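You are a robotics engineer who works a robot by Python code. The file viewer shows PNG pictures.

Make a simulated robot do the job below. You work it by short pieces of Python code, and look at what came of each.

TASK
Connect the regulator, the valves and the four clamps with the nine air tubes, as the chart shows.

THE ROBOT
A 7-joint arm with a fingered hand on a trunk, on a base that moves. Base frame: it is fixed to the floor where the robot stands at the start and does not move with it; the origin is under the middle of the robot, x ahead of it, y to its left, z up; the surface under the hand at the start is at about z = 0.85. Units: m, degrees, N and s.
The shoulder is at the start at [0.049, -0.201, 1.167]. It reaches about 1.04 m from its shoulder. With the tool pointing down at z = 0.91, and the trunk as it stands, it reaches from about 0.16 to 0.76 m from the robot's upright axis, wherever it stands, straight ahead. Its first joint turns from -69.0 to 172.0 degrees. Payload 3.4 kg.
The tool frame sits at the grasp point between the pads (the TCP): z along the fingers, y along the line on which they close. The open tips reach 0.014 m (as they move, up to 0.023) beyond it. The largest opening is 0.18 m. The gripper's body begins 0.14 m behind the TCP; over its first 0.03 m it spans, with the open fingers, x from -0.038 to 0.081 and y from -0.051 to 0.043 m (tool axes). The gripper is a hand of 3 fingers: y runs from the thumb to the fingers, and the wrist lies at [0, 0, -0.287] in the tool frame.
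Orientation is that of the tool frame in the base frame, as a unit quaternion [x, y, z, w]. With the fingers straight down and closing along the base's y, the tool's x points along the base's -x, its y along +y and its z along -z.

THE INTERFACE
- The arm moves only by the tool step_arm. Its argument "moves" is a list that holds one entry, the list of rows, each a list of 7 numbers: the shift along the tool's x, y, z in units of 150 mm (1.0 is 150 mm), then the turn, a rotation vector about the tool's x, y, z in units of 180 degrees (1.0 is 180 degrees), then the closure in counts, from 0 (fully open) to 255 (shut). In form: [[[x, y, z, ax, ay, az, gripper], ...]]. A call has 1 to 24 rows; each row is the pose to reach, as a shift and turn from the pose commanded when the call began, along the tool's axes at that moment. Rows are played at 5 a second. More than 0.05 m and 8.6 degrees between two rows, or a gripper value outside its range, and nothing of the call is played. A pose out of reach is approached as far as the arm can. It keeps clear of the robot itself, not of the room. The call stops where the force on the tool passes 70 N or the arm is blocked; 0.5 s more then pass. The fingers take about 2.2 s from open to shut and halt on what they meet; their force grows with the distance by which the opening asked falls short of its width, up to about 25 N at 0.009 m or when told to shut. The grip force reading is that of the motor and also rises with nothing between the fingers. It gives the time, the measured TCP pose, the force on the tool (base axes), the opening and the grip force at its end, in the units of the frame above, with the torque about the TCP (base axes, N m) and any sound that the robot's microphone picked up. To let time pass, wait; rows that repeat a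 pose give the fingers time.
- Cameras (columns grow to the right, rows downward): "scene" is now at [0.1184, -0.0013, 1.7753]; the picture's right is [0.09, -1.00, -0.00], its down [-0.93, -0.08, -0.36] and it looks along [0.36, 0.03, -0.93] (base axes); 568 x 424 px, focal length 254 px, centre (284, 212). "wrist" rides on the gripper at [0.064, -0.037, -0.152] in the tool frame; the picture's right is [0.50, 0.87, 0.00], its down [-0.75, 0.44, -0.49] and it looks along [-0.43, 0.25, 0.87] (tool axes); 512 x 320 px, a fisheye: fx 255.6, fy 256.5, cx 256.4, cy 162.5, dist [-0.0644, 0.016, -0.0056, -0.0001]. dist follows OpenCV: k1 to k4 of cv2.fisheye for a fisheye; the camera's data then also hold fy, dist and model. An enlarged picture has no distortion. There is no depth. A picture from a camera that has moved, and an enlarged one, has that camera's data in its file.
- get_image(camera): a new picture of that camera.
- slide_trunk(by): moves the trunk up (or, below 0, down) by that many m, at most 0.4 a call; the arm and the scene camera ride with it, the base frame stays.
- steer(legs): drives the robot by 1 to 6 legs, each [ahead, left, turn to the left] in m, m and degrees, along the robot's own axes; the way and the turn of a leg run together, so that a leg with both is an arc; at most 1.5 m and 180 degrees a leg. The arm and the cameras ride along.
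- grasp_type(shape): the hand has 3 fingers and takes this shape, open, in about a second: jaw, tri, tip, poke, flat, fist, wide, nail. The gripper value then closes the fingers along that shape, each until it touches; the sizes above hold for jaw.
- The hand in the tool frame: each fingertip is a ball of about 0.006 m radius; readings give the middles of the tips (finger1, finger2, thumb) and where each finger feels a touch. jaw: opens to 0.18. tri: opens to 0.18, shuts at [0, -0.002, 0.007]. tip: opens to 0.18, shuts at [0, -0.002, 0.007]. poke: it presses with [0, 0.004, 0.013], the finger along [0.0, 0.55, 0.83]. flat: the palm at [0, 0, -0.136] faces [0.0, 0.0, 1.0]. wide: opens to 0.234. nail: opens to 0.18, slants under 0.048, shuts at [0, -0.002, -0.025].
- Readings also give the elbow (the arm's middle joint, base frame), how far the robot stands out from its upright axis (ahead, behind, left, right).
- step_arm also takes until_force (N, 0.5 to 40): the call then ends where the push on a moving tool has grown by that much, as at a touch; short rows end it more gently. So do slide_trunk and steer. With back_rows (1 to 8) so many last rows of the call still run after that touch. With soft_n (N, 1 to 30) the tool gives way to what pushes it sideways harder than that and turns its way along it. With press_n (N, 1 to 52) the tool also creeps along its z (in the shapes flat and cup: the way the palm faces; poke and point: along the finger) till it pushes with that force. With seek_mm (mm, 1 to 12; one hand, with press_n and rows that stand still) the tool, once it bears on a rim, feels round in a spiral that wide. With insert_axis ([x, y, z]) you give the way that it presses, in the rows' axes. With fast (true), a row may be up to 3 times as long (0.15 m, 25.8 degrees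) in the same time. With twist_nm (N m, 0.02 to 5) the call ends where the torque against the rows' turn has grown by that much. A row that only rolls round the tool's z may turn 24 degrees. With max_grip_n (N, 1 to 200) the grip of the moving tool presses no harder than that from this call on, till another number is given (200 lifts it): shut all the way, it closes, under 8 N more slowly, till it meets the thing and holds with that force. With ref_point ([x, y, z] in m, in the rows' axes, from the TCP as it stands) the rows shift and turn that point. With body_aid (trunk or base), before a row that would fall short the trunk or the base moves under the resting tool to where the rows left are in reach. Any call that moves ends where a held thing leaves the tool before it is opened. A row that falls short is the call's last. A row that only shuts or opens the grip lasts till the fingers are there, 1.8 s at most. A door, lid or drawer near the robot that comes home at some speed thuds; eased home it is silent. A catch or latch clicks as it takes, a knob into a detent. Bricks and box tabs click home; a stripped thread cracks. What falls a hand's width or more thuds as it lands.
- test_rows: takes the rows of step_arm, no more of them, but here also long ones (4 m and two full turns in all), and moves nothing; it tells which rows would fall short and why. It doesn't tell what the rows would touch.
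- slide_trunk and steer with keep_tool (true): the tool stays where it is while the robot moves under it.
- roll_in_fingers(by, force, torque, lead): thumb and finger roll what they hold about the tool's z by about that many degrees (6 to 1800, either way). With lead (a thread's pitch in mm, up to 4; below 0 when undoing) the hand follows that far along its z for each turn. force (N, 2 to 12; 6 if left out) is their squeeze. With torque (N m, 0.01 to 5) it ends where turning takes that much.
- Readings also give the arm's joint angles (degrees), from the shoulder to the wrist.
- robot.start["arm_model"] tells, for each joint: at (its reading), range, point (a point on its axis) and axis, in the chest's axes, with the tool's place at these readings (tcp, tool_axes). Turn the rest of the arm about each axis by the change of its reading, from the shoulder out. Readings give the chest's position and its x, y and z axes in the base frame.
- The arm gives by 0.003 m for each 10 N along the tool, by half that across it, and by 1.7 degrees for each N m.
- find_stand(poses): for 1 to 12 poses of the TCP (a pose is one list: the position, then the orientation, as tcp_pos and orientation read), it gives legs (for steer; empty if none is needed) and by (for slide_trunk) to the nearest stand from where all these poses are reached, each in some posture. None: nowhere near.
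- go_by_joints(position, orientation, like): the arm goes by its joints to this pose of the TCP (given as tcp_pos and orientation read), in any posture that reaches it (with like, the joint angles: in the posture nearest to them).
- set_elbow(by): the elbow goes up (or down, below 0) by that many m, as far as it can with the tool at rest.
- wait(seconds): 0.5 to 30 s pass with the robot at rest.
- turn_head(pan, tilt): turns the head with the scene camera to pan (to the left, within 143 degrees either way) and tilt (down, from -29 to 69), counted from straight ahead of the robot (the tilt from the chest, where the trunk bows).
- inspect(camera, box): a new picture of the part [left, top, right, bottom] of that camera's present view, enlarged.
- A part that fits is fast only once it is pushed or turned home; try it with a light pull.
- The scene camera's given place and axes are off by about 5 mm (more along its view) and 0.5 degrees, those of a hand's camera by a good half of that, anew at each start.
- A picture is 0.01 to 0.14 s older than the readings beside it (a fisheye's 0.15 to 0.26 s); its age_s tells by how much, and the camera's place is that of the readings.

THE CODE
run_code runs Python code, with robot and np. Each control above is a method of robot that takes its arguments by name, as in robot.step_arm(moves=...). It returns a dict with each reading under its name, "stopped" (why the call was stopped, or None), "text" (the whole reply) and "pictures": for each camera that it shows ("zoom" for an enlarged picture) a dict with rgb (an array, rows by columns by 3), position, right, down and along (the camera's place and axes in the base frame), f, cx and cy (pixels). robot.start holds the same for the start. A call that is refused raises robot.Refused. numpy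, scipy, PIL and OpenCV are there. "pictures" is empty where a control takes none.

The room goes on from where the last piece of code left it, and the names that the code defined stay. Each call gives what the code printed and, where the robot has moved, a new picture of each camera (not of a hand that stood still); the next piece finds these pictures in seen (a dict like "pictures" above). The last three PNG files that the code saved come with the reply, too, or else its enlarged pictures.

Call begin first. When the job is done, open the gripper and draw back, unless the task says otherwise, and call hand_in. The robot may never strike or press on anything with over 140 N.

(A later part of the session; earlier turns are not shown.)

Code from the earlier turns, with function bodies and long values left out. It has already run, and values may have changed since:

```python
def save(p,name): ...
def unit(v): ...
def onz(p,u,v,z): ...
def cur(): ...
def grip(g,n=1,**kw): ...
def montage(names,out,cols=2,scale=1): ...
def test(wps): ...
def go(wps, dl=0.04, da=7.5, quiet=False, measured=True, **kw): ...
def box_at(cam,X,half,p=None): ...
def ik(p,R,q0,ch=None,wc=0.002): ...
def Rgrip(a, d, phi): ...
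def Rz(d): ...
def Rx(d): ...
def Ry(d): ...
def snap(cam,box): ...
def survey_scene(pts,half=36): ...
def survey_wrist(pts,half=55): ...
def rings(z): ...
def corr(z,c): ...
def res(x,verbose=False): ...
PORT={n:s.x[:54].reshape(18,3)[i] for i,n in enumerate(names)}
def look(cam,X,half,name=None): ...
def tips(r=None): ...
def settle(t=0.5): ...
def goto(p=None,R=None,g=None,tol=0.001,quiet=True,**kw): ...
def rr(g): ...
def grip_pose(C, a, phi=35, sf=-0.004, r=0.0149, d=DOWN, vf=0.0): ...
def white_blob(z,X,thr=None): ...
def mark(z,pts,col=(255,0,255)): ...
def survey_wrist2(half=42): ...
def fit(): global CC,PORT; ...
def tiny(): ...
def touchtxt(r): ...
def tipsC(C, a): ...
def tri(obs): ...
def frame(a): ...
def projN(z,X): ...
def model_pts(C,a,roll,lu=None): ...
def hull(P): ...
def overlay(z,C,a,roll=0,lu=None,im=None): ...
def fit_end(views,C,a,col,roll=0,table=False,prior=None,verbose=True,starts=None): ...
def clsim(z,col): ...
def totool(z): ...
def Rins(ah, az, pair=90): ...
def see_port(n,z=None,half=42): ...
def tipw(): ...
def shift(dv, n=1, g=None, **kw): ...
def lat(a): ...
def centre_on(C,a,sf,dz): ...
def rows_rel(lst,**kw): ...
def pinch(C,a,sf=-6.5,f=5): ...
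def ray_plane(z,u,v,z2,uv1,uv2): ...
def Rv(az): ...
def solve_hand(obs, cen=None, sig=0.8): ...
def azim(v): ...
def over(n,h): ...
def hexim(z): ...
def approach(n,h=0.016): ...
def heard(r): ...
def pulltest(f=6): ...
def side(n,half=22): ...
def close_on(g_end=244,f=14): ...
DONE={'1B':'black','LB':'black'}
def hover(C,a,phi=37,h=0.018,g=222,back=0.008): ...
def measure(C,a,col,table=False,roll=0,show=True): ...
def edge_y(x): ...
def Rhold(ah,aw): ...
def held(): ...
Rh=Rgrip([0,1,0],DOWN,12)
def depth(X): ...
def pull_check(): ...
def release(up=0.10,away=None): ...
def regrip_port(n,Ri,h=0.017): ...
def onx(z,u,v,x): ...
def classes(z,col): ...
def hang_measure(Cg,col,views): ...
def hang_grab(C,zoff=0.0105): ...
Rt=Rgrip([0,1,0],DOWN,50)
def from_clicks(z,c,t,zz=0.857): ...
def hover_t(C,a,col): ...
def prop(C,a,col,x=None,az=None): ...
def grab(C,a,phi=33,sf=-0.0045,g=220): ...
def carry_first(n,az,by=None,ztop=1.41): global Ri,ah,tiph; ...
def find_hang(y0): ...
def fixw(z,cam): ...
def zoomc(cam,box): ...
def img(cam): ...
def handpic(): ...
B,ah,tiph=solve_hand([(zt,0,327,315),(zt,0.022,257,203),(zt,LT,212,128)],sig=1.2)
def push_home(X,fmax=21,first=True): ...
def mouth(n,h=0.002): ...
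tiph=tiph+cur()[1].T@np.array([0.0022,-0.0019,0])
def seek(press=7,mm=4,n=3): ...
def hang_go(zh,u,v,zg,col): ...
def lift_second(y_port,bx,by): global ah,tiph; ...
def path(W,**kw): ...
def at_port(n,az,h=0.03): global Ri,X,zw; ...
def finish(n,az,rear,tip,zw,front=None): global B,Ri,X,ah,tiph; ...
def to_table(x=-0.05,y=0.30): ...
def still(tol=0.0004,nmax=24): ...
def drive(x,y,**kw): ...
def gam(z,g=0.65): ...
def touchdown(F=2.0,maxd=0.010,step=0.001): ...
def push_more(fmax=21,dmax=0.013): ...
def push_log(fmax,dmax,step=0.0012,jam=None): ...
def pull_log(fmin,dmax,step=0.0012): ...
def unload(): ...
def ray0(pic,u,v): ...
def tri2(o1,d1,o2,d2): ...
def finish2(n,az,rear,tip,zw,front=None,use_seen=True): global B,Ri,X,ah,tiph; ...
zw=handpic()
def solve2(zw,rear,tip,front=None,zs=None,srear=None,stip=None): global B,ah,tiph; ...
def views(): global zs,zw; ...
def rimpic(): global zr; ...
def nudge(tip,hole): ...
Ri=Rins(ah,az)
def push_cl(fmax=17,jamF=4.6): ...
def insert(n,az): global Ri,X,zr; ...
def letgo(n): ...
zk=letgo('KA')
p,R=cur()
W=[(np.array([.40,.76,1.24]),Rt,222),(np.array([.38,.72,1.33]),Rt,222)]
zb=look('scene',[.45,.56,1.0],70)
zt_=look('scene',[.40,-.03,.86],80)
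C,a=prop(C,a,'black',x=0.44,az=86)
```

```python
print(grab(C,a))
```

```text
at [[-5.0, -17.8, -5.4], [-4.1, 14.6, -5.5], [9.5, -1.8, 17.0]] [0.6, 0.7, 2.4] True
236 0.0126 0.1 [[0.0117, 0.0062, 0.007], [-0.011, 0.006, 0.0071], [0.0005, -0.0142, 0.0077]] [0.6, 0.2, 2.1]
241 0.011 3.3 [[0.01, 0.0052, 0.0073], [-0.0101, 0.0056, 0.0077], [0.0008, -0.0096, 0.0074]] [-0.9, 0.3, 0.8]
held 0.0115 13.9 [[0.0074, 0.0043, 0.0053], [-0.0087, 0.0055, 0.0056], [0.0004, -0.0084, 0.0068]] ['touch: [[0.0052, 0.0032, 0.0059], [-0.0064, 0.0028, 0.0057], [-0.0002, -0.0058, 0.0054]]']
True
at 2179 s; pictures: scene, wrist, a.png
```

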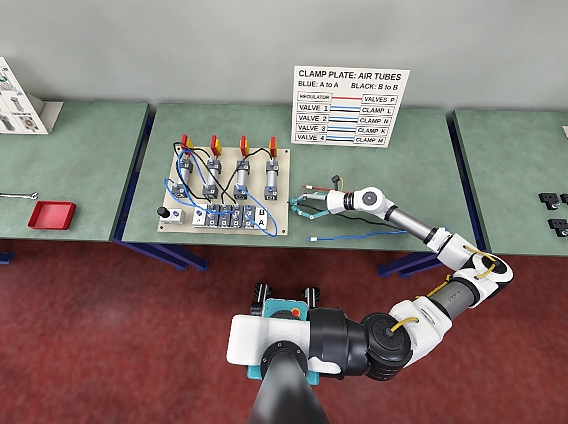

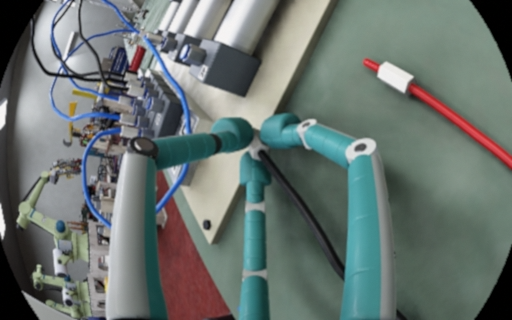

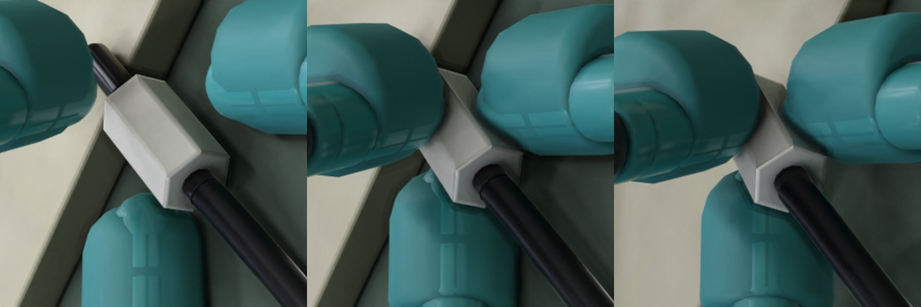

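```python
p,R=cur()
r=go([(np.array([.45,.25,0.98]),R),(np.array([.47,.245,1.12]),R)],dl=0.015,until_force=6); still(); print(held())
save(look('scene',[.40,.0,.86],80),'b.png')
```

```text
t=2189.3 p=[0.4694, 0.2437, 1.1225] F=[-0.7, -1.5, -0.2] T=[0.04, 0.02, 0.0] w=0.011 ff=12.7 q=[91.4, 60.6, -81.7, 107.1, -46.7, 49.6, -51.2] stop=None
True
at 2191 s; pictures: scene, wrist, b.png
```

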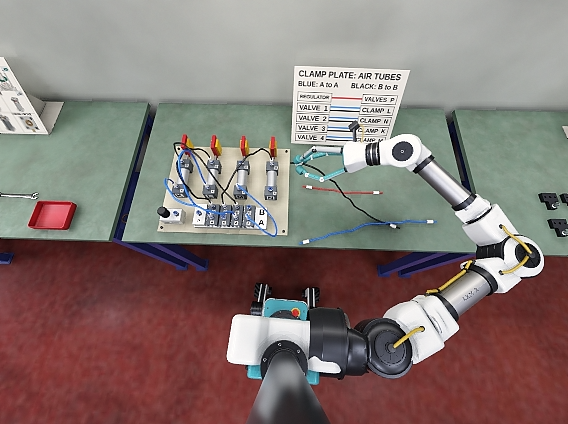

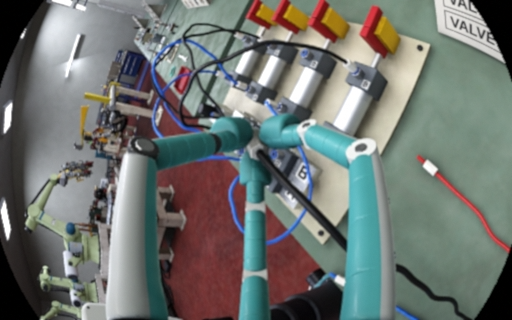

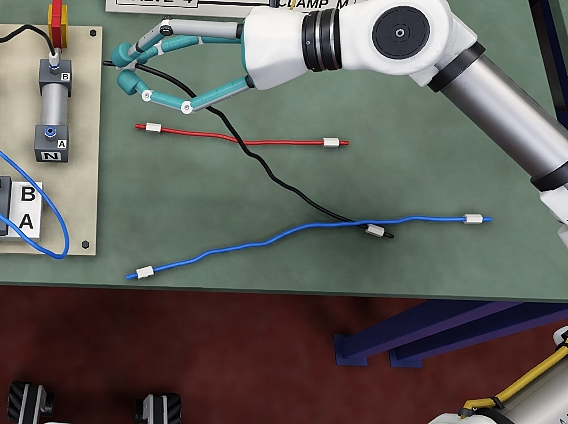

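```python
p,R=cur()
W=[(np.array([.47,.10,1.16]),R,246),(np.array([.47,-.04,1.22]),Rh,246),(np.array([.47,-.09,1.28]),Rh,246)]
print(test(W)[:120])
r=go(W,dl=0.02,until_force=6); still(); print(held())
save(look('scene',[.40,.0,.86],80),'b.png')
```

```text
every row is in reach
fingertips at the last pose, as now bent (base frame): [[0.479, -0.084, 1.272], [0.463, -0.084, 1.
t=2207.2 p=[0.472, -0.0881, 1.2767] F=[-0.5, 0.1, 0.0] T=[0.04, 0.01, -0.01] w=0.012 ff=13.9 q=[98.3, 71.0, -78.0, 64.1, -16.2, 100.4, -77.5] stop=None
True
at 2209 s; pictures: scene, wrist, b.png
```

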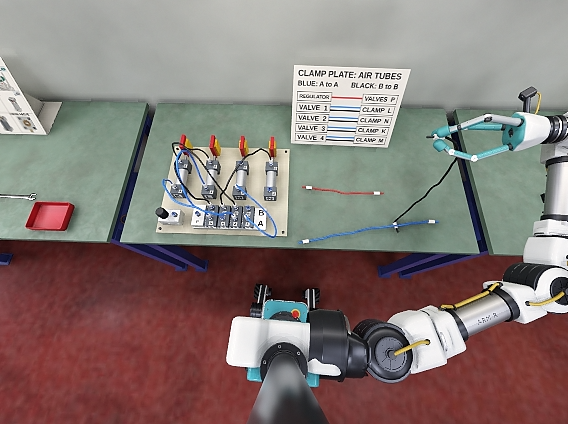

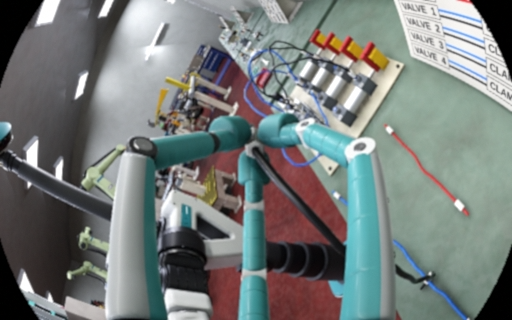

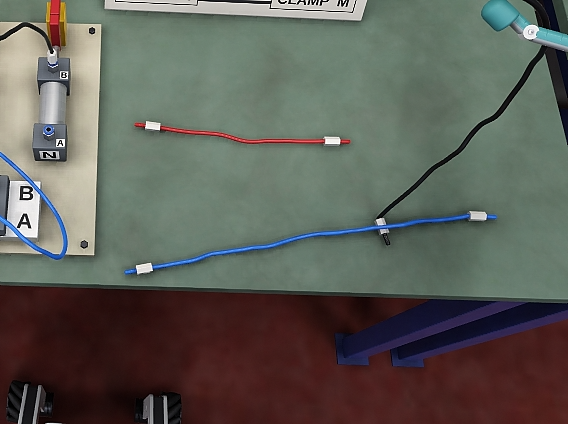

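```python
W=[(np.array([.55,-.06,1.31]),Rh,246),(np.array([.55,-.04,1.37]),Rh,246)]
print(test(W)[:120])
r=go(W,dl=0.015,until_force=6); still(); print(held())
save(look('scene',[.40,.0,.86],80),'b.png')
```

```text
every row is in reach
fingertips at the last pose, as now bent (base frame): [[0.557, -0.036, 1.367], [0.541, -0.036, 1.
t=2216.2 p=[0.5493, -0.041, 1.3712] F=[-0.2, 0.0, -0.3] T=[0.03, 0.03, -0.01] w=0.0124 ff=14.2 q=[108.8, 51.2, -77.5, 40.3, -19.8, 106.1, -71.0] stop=None
True
at 2218 s; pictures: scene, wrist, b.png
```

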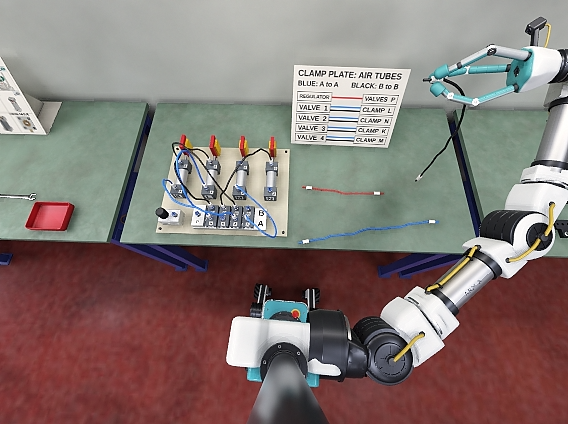

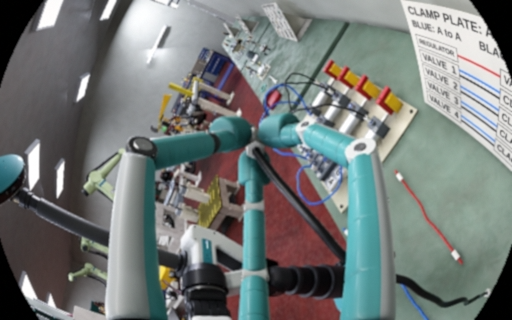

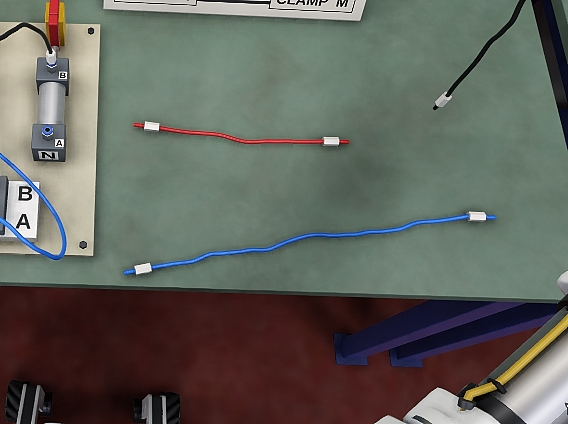

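```python
def carry_rest(n,az,by=None,ztop=1.41):
    global ah,tiph,Ri
    y=PORT[n][1]
    r=go([([.45,.18,ztop],Rh)],dl=0.025,quiet=True)
    if r['stopped'] or not held(): print('lost',r['stopped']); return False
    drive(-0.22,(y-0.08) if by is None else by)
    ah=unit([0,-0.16,1]); tiph=np.array([0,-0.004,0.036]); Ri=Rins(ah,az)
    W=[(np.array([.18,y-0.12,ztop-0.03]),Rh),(np.array([.18,y-0.05,1.18]),Rins(ah,-100)),(np.array([.21,y-0.02,1.08]),Rins(ah,-150)),(np.array([.24,y,1.07]),Ri)]
    t=test([(a_,b_,246) for a_,b_ in W])
    if 'every row' not in t: print(t); return False
    r=go(W,dl=0.02,da=5,quiet=True); r=still(); print(r['tcp_pos'],held(),r['fingertips'])
    return held()
n='4B';az=178
r=go([([.52,.0,1.42],Rh)],dl=0.02,quiet=True)
ok=carry_rest(n,az); print(ok)
if ok:
    r=go([(PORT[n]+[-0.07,0,0.10]-Ri@tiph,Ri),(PORT[n]+[-0.01,0,0.08]-Ri@tiph,Ri),(PORT[n]+[0,0,0.035]-Ri@tiph,Ri)],dl=0.015,da=5,until_force=6)
    X,za=approach(n,0.03); views()
```

```text
base [-0.2211, 0.3455, -0.4] [0.2825, 0.2637, 1.4088] None
[0.2411, 0.4186, 1.0703] True [[0.0073, 0.004, 0.0066], [-0.0075, 0.0044, 0.006], [0.0002, -0.0097, 0.0056]]
True
t=2247.5 p=[0.3932, 0.4201, 0.9986] F=[-0.7, -0.2, 0.2] T=[-0.02, 0.0, -0.02] w=0.012 ff=14.2 q=[115.2, 0.6, -122.2, 49.7, -47.5, 88.2, 41.4] stop=None
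port seen [0.3953 0.4203 0.9263] survey [0.3937 0.4204 0.9263] tip [0.3948 0.4203 0.9557] [-0.09, 0.12, -0.38]
True [[0.009, 0.0055, 0.0063], [-0.0083, 0.0053, 0.0065], [0.0002, -0.0092, 0.0056]]
at 2249 s; pictures: scene, wrist, a.png
```

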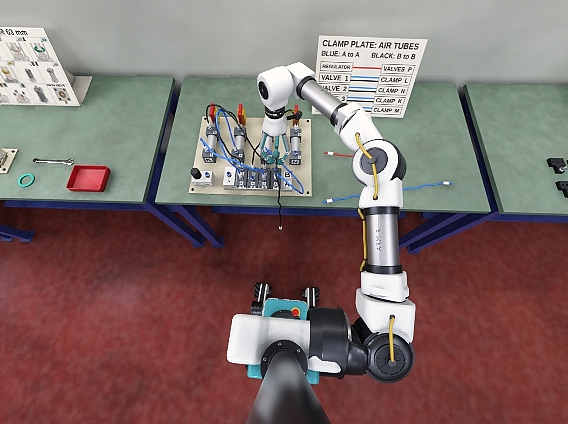

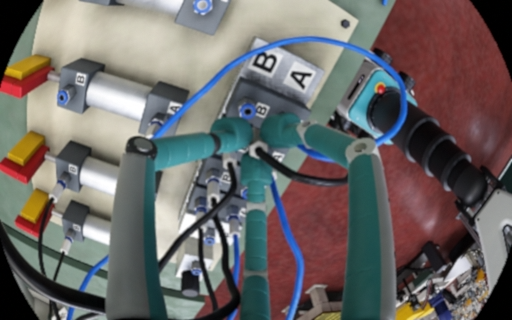

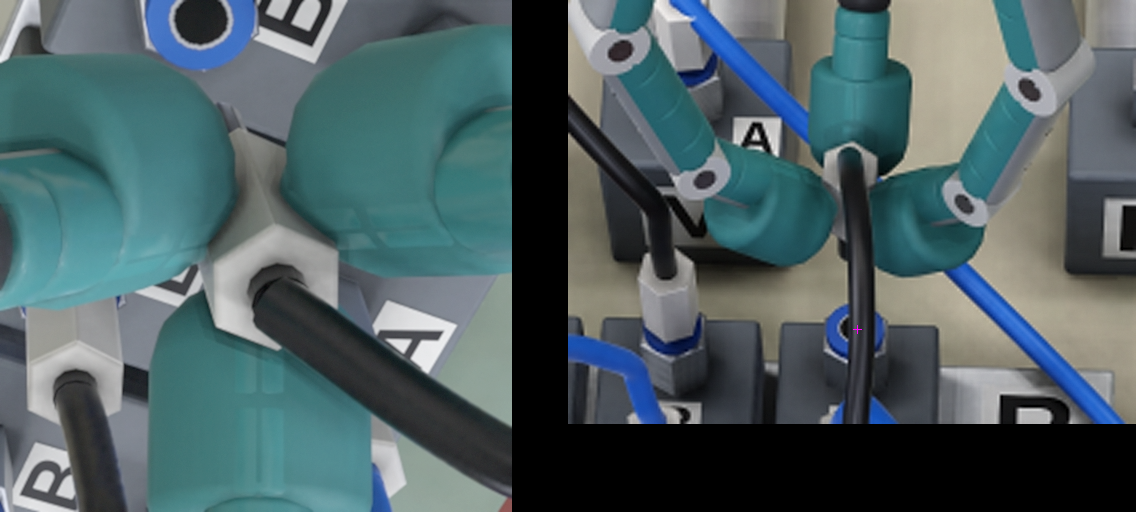

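```python
solve2(zw,(275,286),(215,121),(241,183))
print(insert('4B',178))
```

```text
rear [ 0.0003  0.0019 -0.0021] axis [-0.0323 -0.1867  0.9819] phi 10.9 tip [-0.001  -0.0053  0.0359] res [ 0.3 -0.3  0.3 -0.3 -0.5  0.5  0.3  0.2  0.1 -0.2]
port seen None survey [0.3937 0.4204 0.9263] tip [0.3946 0.4207 0.9459] [-0.02, -0.03, -0.56]
-5.4(0.3,-0.9):-0.1 -3.9(0.4,0.0):-0.1 -2.7(-0.2,-0.5):-0.0 -1.6(-0.2,-0.4):-0.1 -0.9(-0.3,0.9):-0.3 1.3(1.2,1.1):0.1 2.1(0.3,0.2):0.2 4.9:-0.2 5.3:1.9 7.2:3.1 7.5:2.4 10.1:2.4 9.7:4.3 10.7:5.6 11.1:8.0 12.3:8.7 13.3:10.4 16.5:7.6['heard: snap'] 17.8:8.9 18.5:9.8 19.1:12.6 19.5:14.9 20.8:17.3 [1.16, -0.19, 17.28] [0.3956, 0.4225, 0.9417] [[0.0098, 0.0063, 0.0059], [-0.0085, 0.0071, 0.006], [0.0004, -0.0074, 0.0055]]
True
at 2280 s; pictures: scene, wrist, a.png
```

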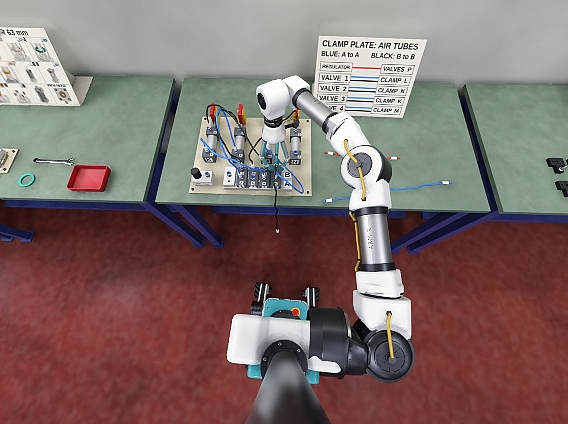

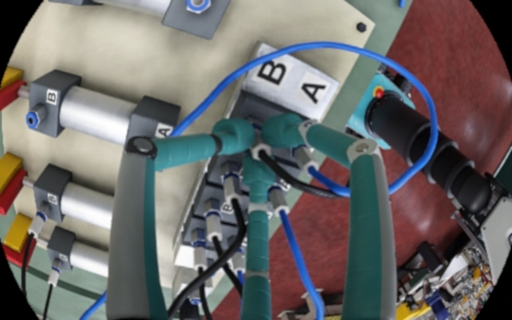

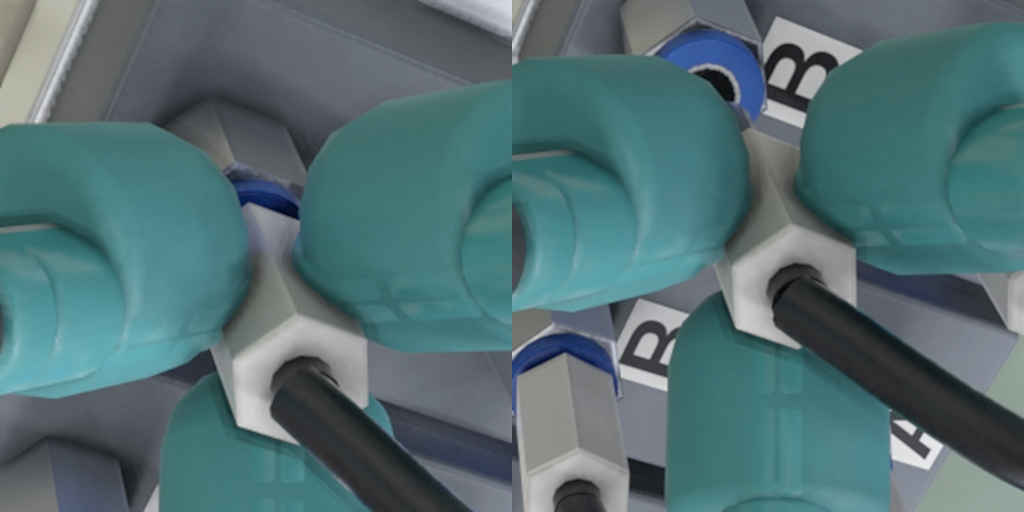

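```python
DONE['4B']='black'
zk=letgo('4B'); montage([zk],'a.png',scale=0.7)
release(0.10,[-0.02,0,0])
zh=find_hang(0.42)
```

```text
unloaded [0.2, 0.3, 4.4]
released [0.3737, 0.4202, 1.0406] [-0.4, -0.2, -0.4] None
at 2299 s; pictures: scene, wrist, a.png, b.png
```

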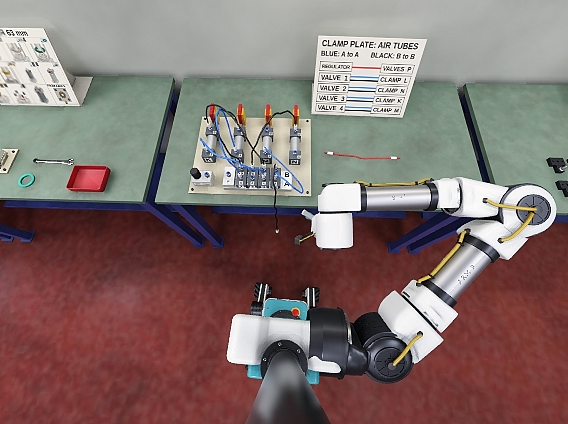

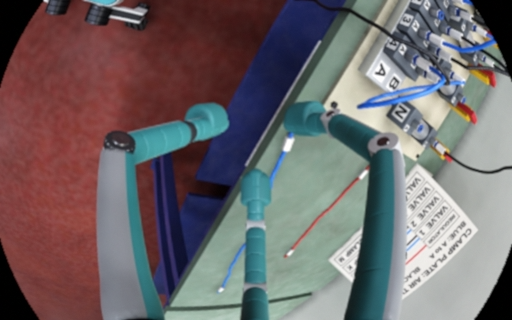

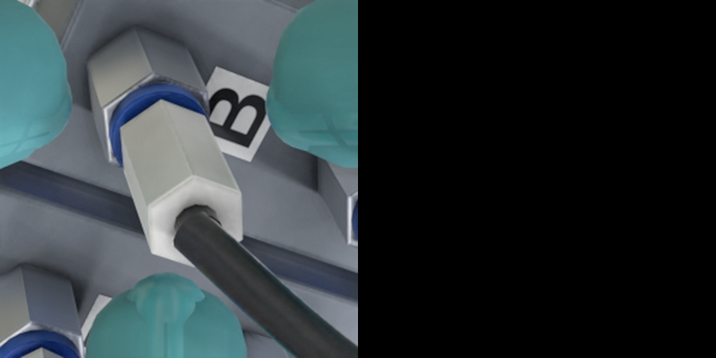

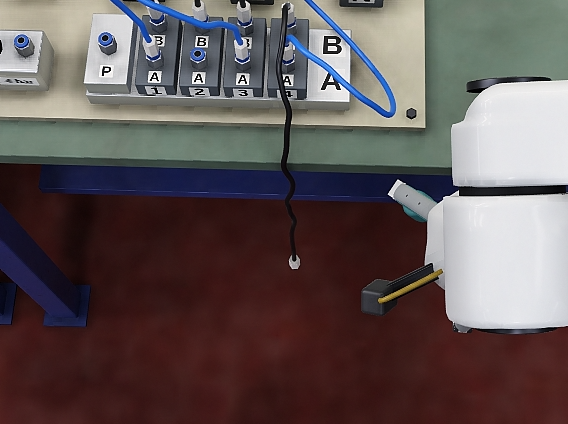

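```python
C=hang_go(zh,294,262,0.586,'black'); print(C)
```

```text
guess [0.2396 0.4109 0.586 ]
base [-0.2787, 0.3374, -0.2] [0.0969, 0.2473, 1.0008] None
elbow [0.135, 0.1316, 1.0671]
tri [0.2388 0.4109 0.5855] [1.1 1.1]
fit [0.2389 0.4106 0.5869] [-0.019   0.0305 -0.9994] roll 39.1 score 285.2
[0.2389 0.4106 0.5869]
at 2315 s; pictures: scene, wrist, b.png
```

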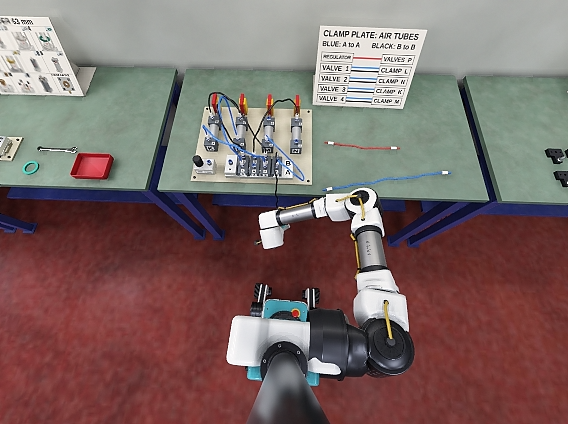

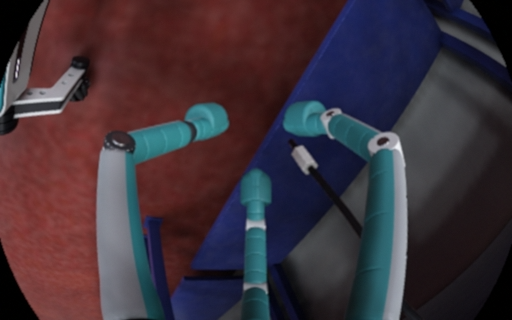

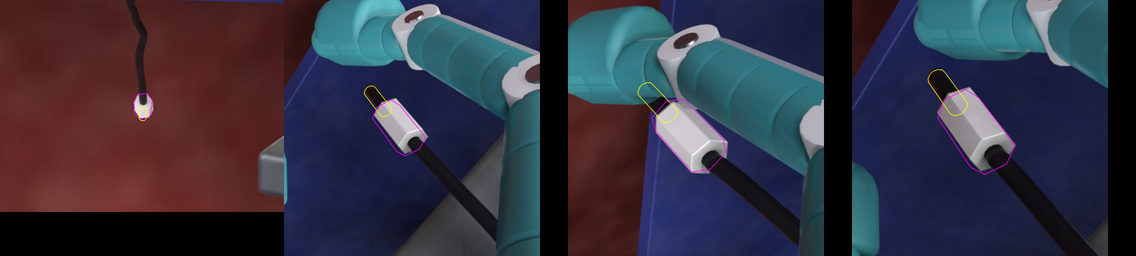

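```python
hang_grab(C,zoff=0.0095)
```

```text
226 0.0212 0.0 [[0.0137, 0.0082, 0.0073], [-0.0145, 0.0077, 0.0069], [-0.0006, -0.0177, 0.0064]] []
234 0.0146 1.3 [[0.0106, 0.0064, 0.0069], [-0.0107, 0.0066, 0.0068], [-0.0004, -0.0126, 0.0077]] []
239 0.0111 1.0 [[0.0096, 0.0055, 0.0073], [-0.0103, 0.006, 0.007], [-0.0004, -0.0118, 0.007]] ['touch: [[0.005, 0.0027, 0.0073], [-0.0052, 0.0043, 0.0064], [0.0005, -0.0074, 0.008]]']
0.0122 12.0 [[0.0076, 0.0046, 0.0056], [-0.0082, 0.0047, 0.0061], [0.0005, -0.0102, 0.006]] ['touch: [[0.0042, 0.0038, 0.006], [-0.0046, 0.0025, 0.0056], [0.0002, -0.0066, 0.0067]]']
at 2326 s; pictures: scene, wrist, a.png
```

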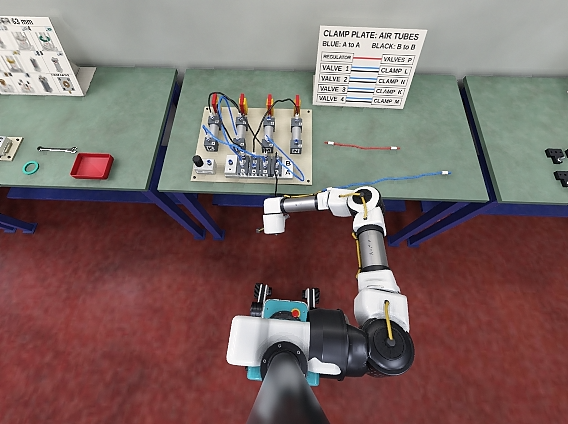

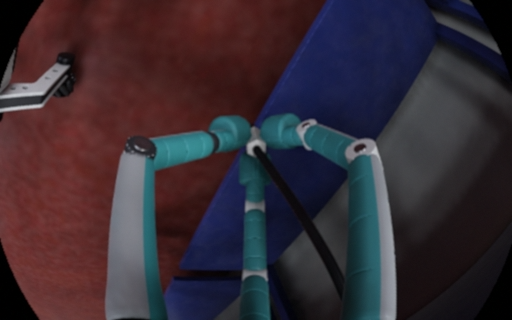

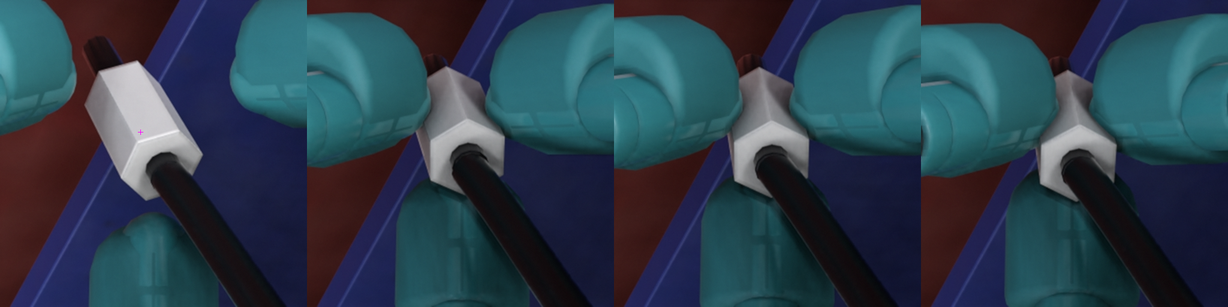

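```python
r=lift_second(0.42,0,0); print(r['tcp_pos'],held())
r=grip(246,2,max_grip_n=15)
print(path([([.19,.42,1.18],Rins(ah,-5)),([.20,.43,1.26],Rins(ah,-15))]))
r=drive(-0.13,0.38); print(held(),r['mean force'])
print(path([([.38,.50,1.26],Rins(ah,-70)),([.45,.49,1.24],Rins(ah,-125))],until_force=6))
r=drive(-0.05,0.39); print(held(),r['mean force'])
save(look('scene',[.47,.48,1.05],70),'b.png')
```

```text
[0.1657, 0.4115, 1.079] True
True
base [-0.1264, 0.379, -0.0] [0.3509, 0.4736, 1.2599] None
True [-0.1, 0.11, 0.05]
True
base [-0.0532, 0.3901, 0.2] [0.5254, 0.5023, 1.2404] None
True [-0.16, 0.03, 0.41]
at 2353 s; pictures: scene, wrist, b.png
```

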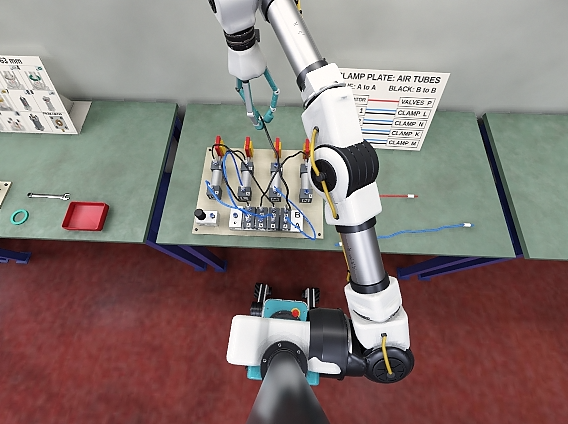

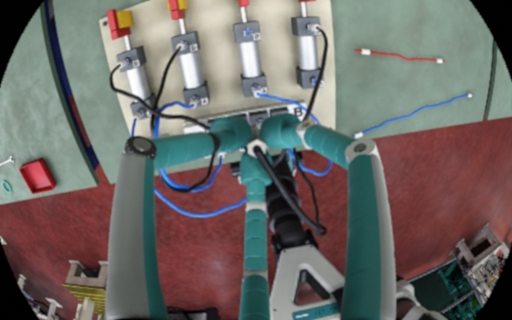

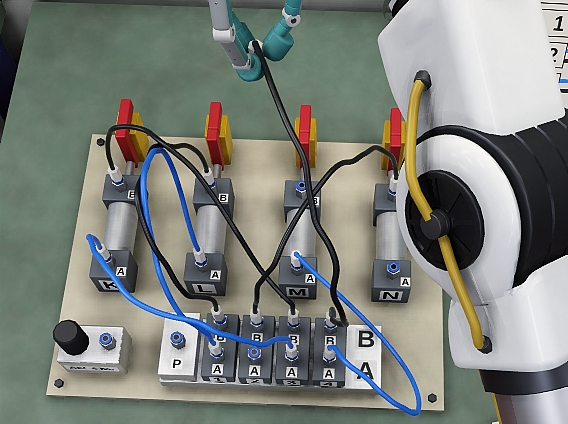

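```python
n='MB';az=-145;Ri=Rins(ah,az)
print(path([([.575,.49,1.17],Ri),(PORT[n]+[0.005,0.005,0.11]-Ri@tiph,Ri),(PORT[n]+[0,0,0.05]-Ri@tiph,Ri)],until_force=6))
still(); X,za=approach(n,0.03); views()
```

```text
True
port seen [0.5806 0.4746 0.9293] survey [0.5798 0.4741 0.9293] tip [0.5797 0.4741 0.9575] [-0.12, 0.13, -0.18]
True [[0.0076, 0.0046, 0.0056], [-0.0069, 0.005, 0.0063], [0.0005, -0.0102, 0.006]]
at 2367 s; pictures: scene, wrist, a.png
```

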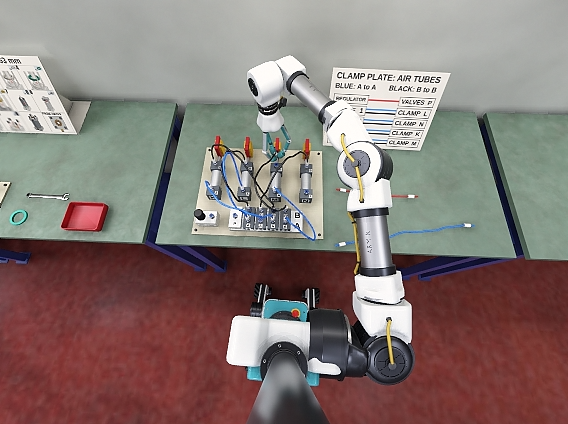

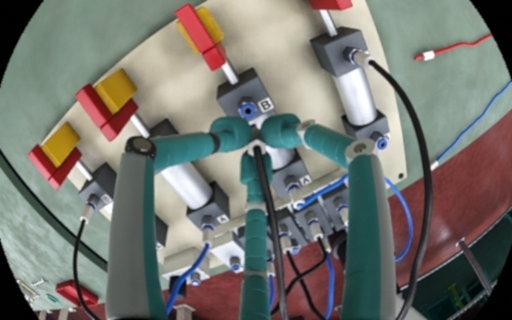

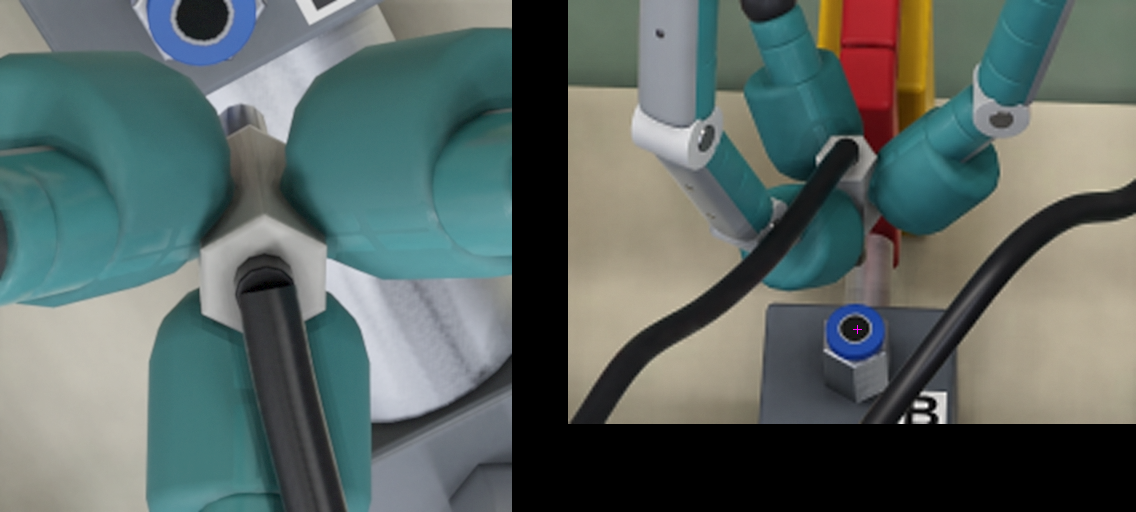

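```python
solve2(zw,(264,280),(240,126),(249,182))
print(insert('MB',-145))
```

```text
rear [ 0.0004  0.0004 -0.0025] axis [-0.0144 -0.0779  0.9969] phi 4.5 tip [-0.0001 -0.0026  0.0361] res [-0.  -0.4 -0.  -0.5  0.1  0.8  0.1  0.   0.  -0.3]
port seen [0.5804 0.4735 0.9293] survey [0.5798 0.4741 0.9293] tip [0.5794 0.4742 0.9489] [0.29, -0.24, -0.03]
-4.0(0.1,-0.5):0.1 -3.8(0.8,-0.5):-0.0 -3.5(-2.0,-0.0):-0.6 -2.5(1.8,-0.3):-0.1 -1.5(0.1,0.7):0.1 -1.5(-0.6,-1.2):-0.4 -0.2(1.1,0.8):0.1 1.8(-0.4,0.3):-0.0 2.8(-1.0,0.2):0.1 3.9(-0.8,0.6):0.8 6.0:2.7 8.7:2.3 8.7:3.3 10.0:4.9 10.3:6.1 11.4:7.4 13.4:9.3 13.2:10.6 15.3:8.1['heard: snap'] 17.9:8.2 17.2:9.7 17.4:11.1 19.4:14.7 19.7:16.7 19.5:19.9 [-0.36, 1.08, 19.9] [0.579, 0.4736, 0.946] [[0.0076, 0.0046, 0.0056], [-0.0069, 0.005, 0.0063], [-0.0007, -0.0085, 0.0051]]
True
at 2396 s; pictures: scene, wrist, a.png
```

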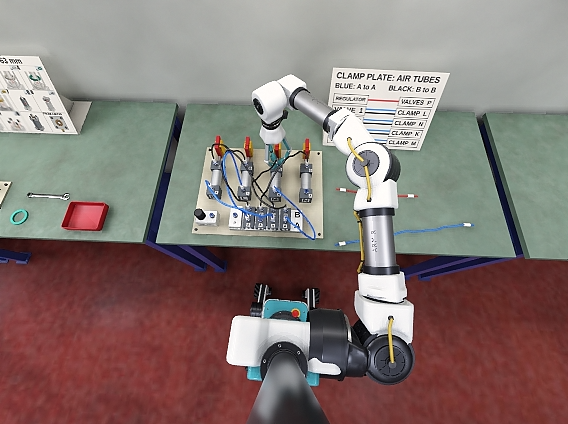

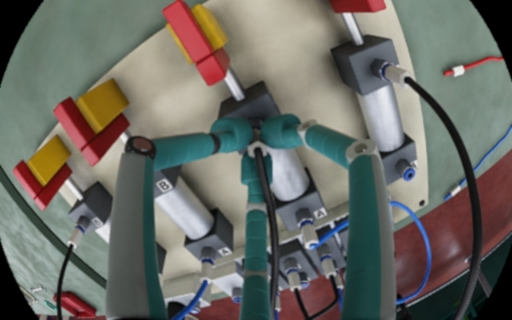

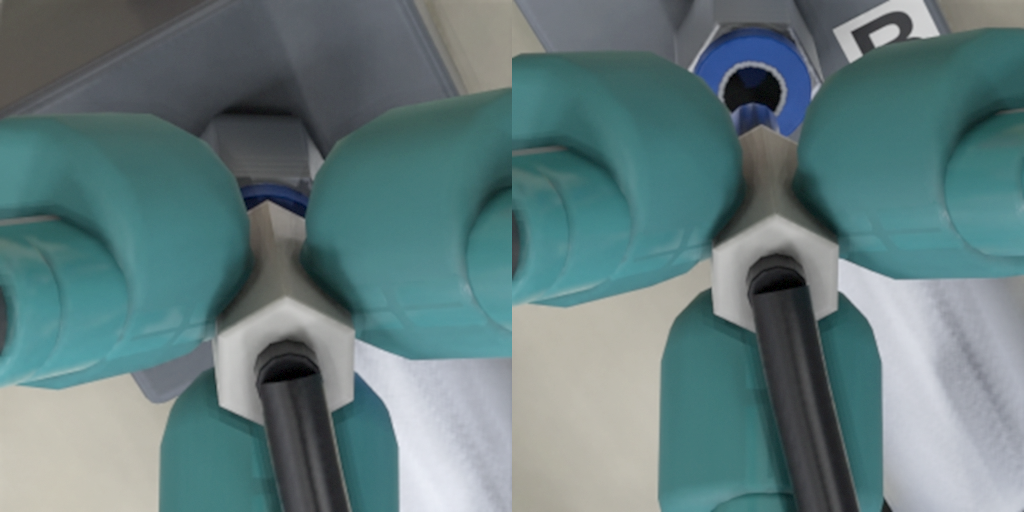

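```python
DONE['MB']='black'
zk=letgo('MB')
p,R=cur()
r=go([(p+[0,0,0.03],R,205),(p+[0.01,0.005,0.10],R),(p+[0.0,0.005,0.22],R)],dl=0.012,until_force=6)
W=[(np.array([.56,.46,1.25]),Rv(-120),222),(np.array([.50,.40,1.32]),Rt,222)]
print(test(W)[:100]); r=go(W,dl=0.025,until_force=8)
r=go([([.46,.25,1.30],Rt)],dl=0.03,quiet=True)
zb=look('scene',[.45,.52,1.0],70)
drive(-0.08,0.26); r=go([([.42,.20,1.15],Rt)],dl=0.03,quiet=True); still()
zt_=look('scene',[.40,.05,.86],60)
montage([zk,zb['rgb']],'a.png'); save(zt_,'b.png')
```

```text
unloaded [0.4, 0.6, 4.5]
t=2411.6 p=[0.5804, 0.4802, 1.1645] F=[0.1, -0.1, 0.0] T=[-0.01, -0.01, -0.02] w=0.0351 ff=0.0 q=[124.6, -8.9, -120.2, 26.7, -47.5, 106.8, -3.0] stop=None
every row is in reach
fingertips at the last pose, as now bent (base frame): [[0.519, 0.395, 1.308],
t=2420.4 p=[0.499, 0.3994, 1.3212] F=[0.5, 0.4, -0.4] T=[0.02, -0.02, 0.01] w=0.0225 ff=0.2 q=[129.4, 34.1, -96.0, 70.8, -37.5, 84.7, -45.7] stop=None
base [-0.0768, 0.2671, 0.2] [0.4314, 0.1481, 1.3019] None
at 2438 s; pictures: scene, wrist, a.png, b.png
```

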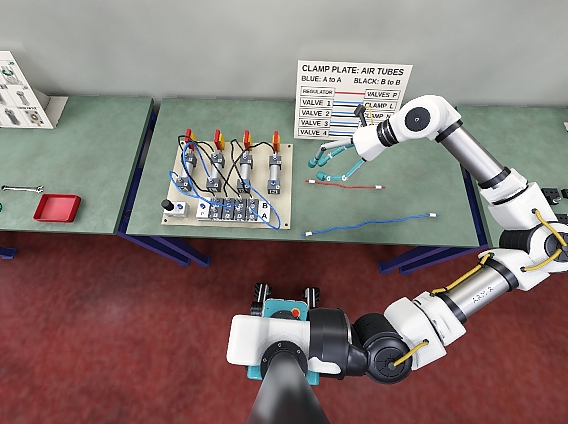

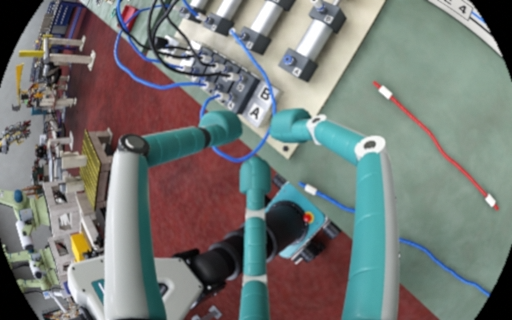

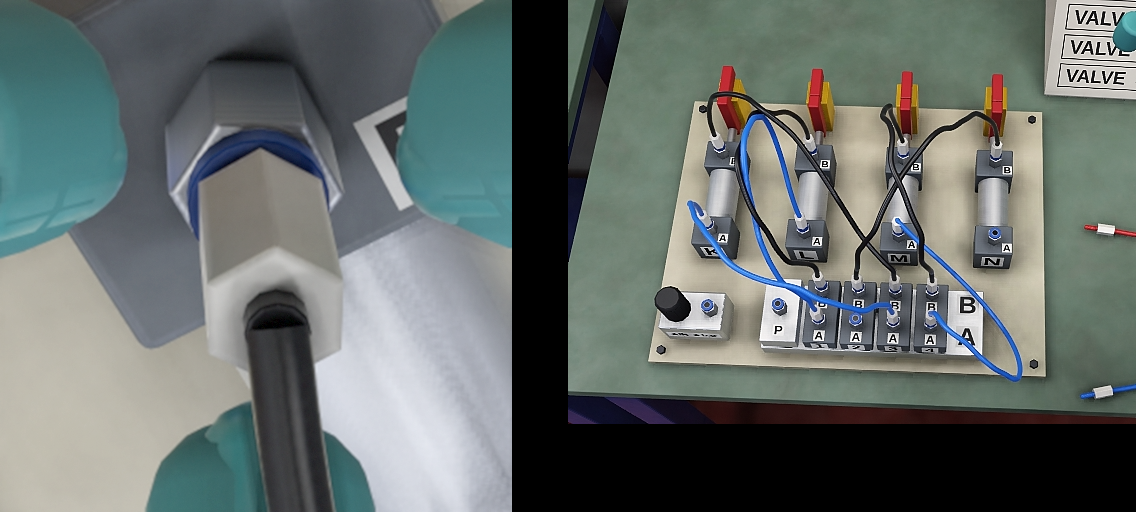

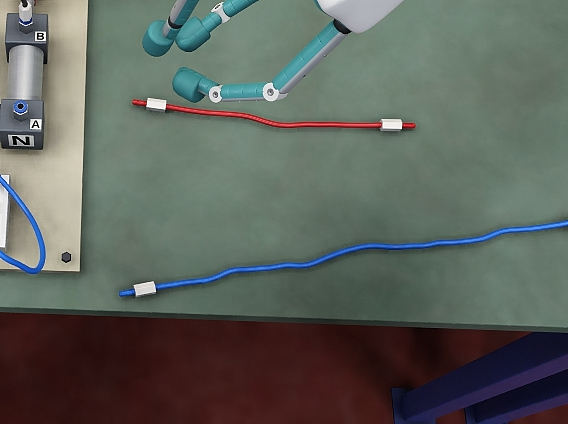

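```python
C,a=from_clicks(zt_,(145,289),(120,294)); print(C,a,onz(zt_,145,311,0.851))
C,a=hover_t(C,a,'blue')
```

```text
[0.3008 0.2    0.857 ] [-0.2825  0.9593  0.    ] [0.2779 0.1983 0.851 ]
fit [0.3009 0.2007 0.857 ] [-0.3117  0.9502  0.    ] roll 0 score 211.5
tips [[-12.9, -12.7, 15.1], [-12.4, 18.3, 16.4], [4.7, 1.8, 36.2]]
at 2445 s; pictures: scene, wrist, a.png
```

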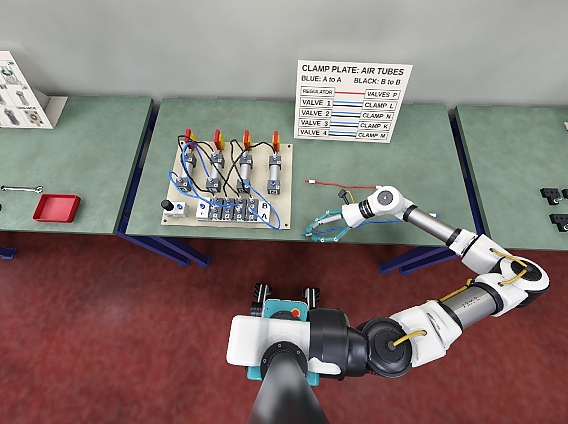

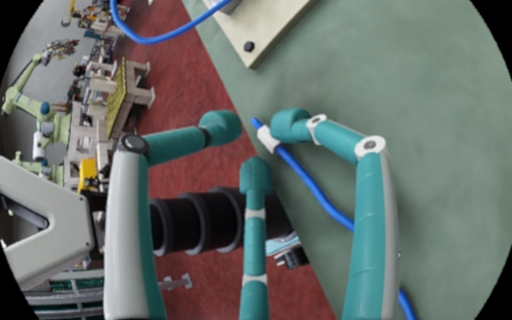

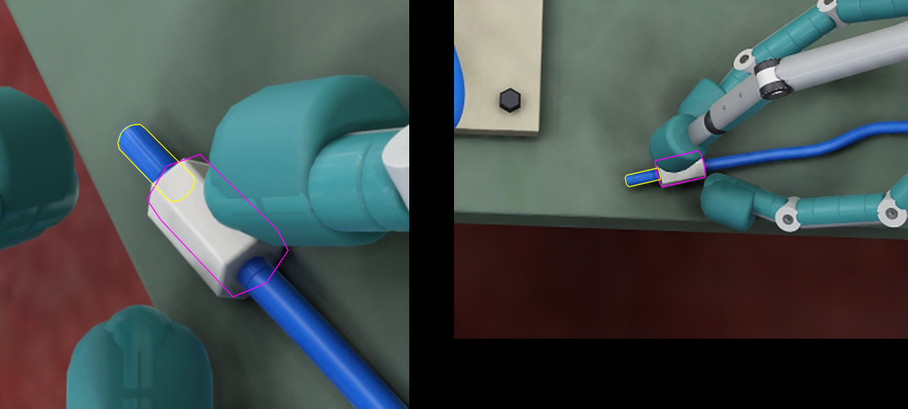

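```python
C=C+[-0.0007,0,0]; a=np.array([np.cos(np.radians(106)),np.sin(np.radians(106)),0])
C,a=prop(C,a,'blue',x=0.44,az=88); print(C,a)
```

```text
above [[-6.8, -16.1, 2.5], [-7.4, 14.9, 3.8], [10.2, -1.0, 23.6]]
down [[-6.5, -16.4, -0.3], [-7.8, 13.3, -0.0], [9.5, -1.0, 19.8]] [0.3, -0.5, 2.8] True
shut [[-6.1, -12.2, -0.1], [-5.0, 9.7, -0.6], [3.0, -1.7, 9.7]] 0.0103 [-0.1, -0.2, 5.1] ['touch: [[0.0086, 0.004, 0.0068], [-0.0071, 0.0039, 0.0078], [-0.0001, -0.0046, 0.0094]]']
carried 0.0093 None [0.8, -0.1, -0.3]
fit [0.4405 0.2578 0.8637] [0.1166 0.9925 0.0379] roll 52.7 score 311.2
tips [[-10.2, -16.2, 10.1], [-14.3, 17.3, 9.8], [6.5, 2.1, 31.6]]
[0.4405 0.2578 0.8637] [0.1166 0.9925 0.0379]
at 2454 s; pictures: scene, wrist, a.png
```

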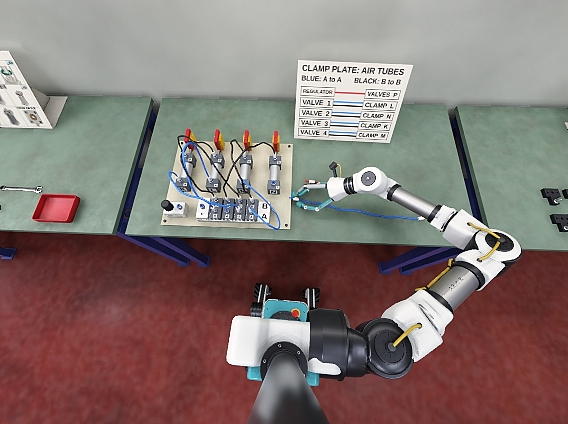

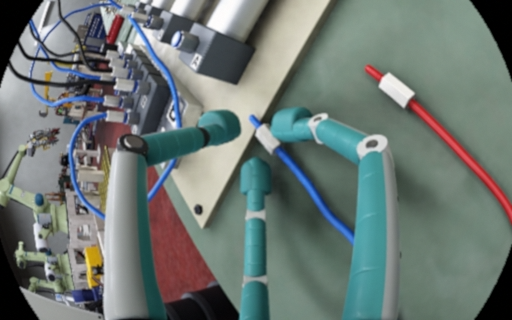

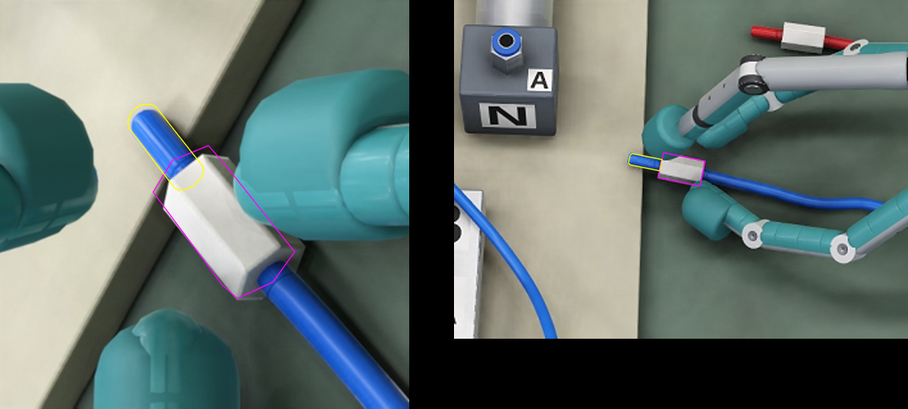

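```python
print(grab(C,a))
```

```text
at [[-7.9, -15.3, -5.0], [-8.5, 16.8, -6.4], [6.9, 0.6, 17.5]] [-0.1, 0.2, 2.3] True
236 0.0149 5.2 [[0.0105, 0.0056, 0.0057], [-0.0106, 0.0047, 0.006], [0.0003, -0.012, 0.0062]] [0.2, -0.4, -0.5]
241 0.0147 6.3 [[0.0096, 0.005, 0.0057], [-0.0106, 0.0047, 0.006], [0.0005, -0.011, 0.0061]] [-0.1, -0.1, -0.1]
held 0.0145 13.6 [[0.0078, 0.0047, 0.0055], [-0.0104, 0.0054, 0.0052], [-0.0003, -0.009, 0.005]] ['touch: [[0.0054, 0.0048, 0.0048], [-0.0075, 0.0039, 0.0055], [-0.0004, -0.0059, 0.0077]]']
True
at 2466 s; pictures: scene, wrist, a.png
```

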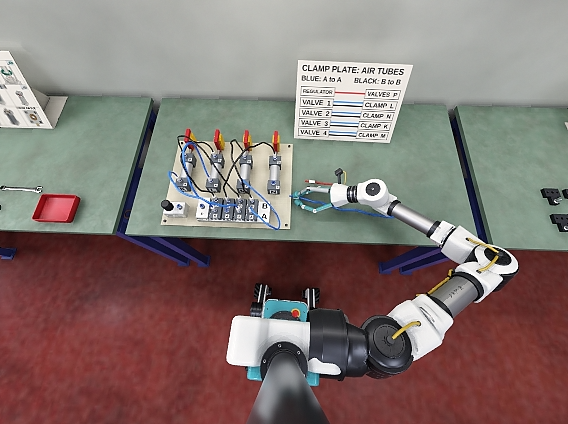

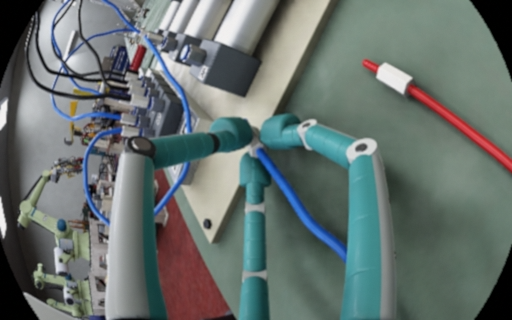

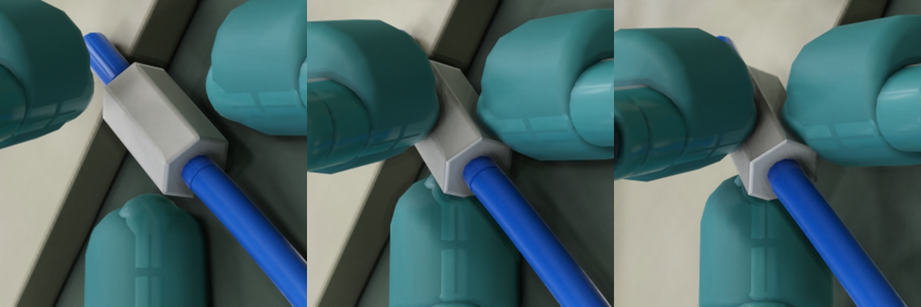

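```python
zA=look('scene',[.37,.57,1.0],42)
p,R=cur()
r=go([([p[0]-0.02,p[1]-0.06,1.05],R),([min(p[0],.52),.17,1.25],Rh),([.45,.18,1.41],Rh)],dl=0.025,quiet=True); print(held(),r['stopped'])
drive(-0.24,0.43)
zB=look('scene',[.37,.57,1.0],36)
montage([zA['rgb'],zB['rgb']],'a.png')
```

```text
True None
base [-0.2444, 0.43, 0.3] [0.2911, 0.349, 1.4113] None
at 2477 s; pictures: scene, wrist, a.png
```

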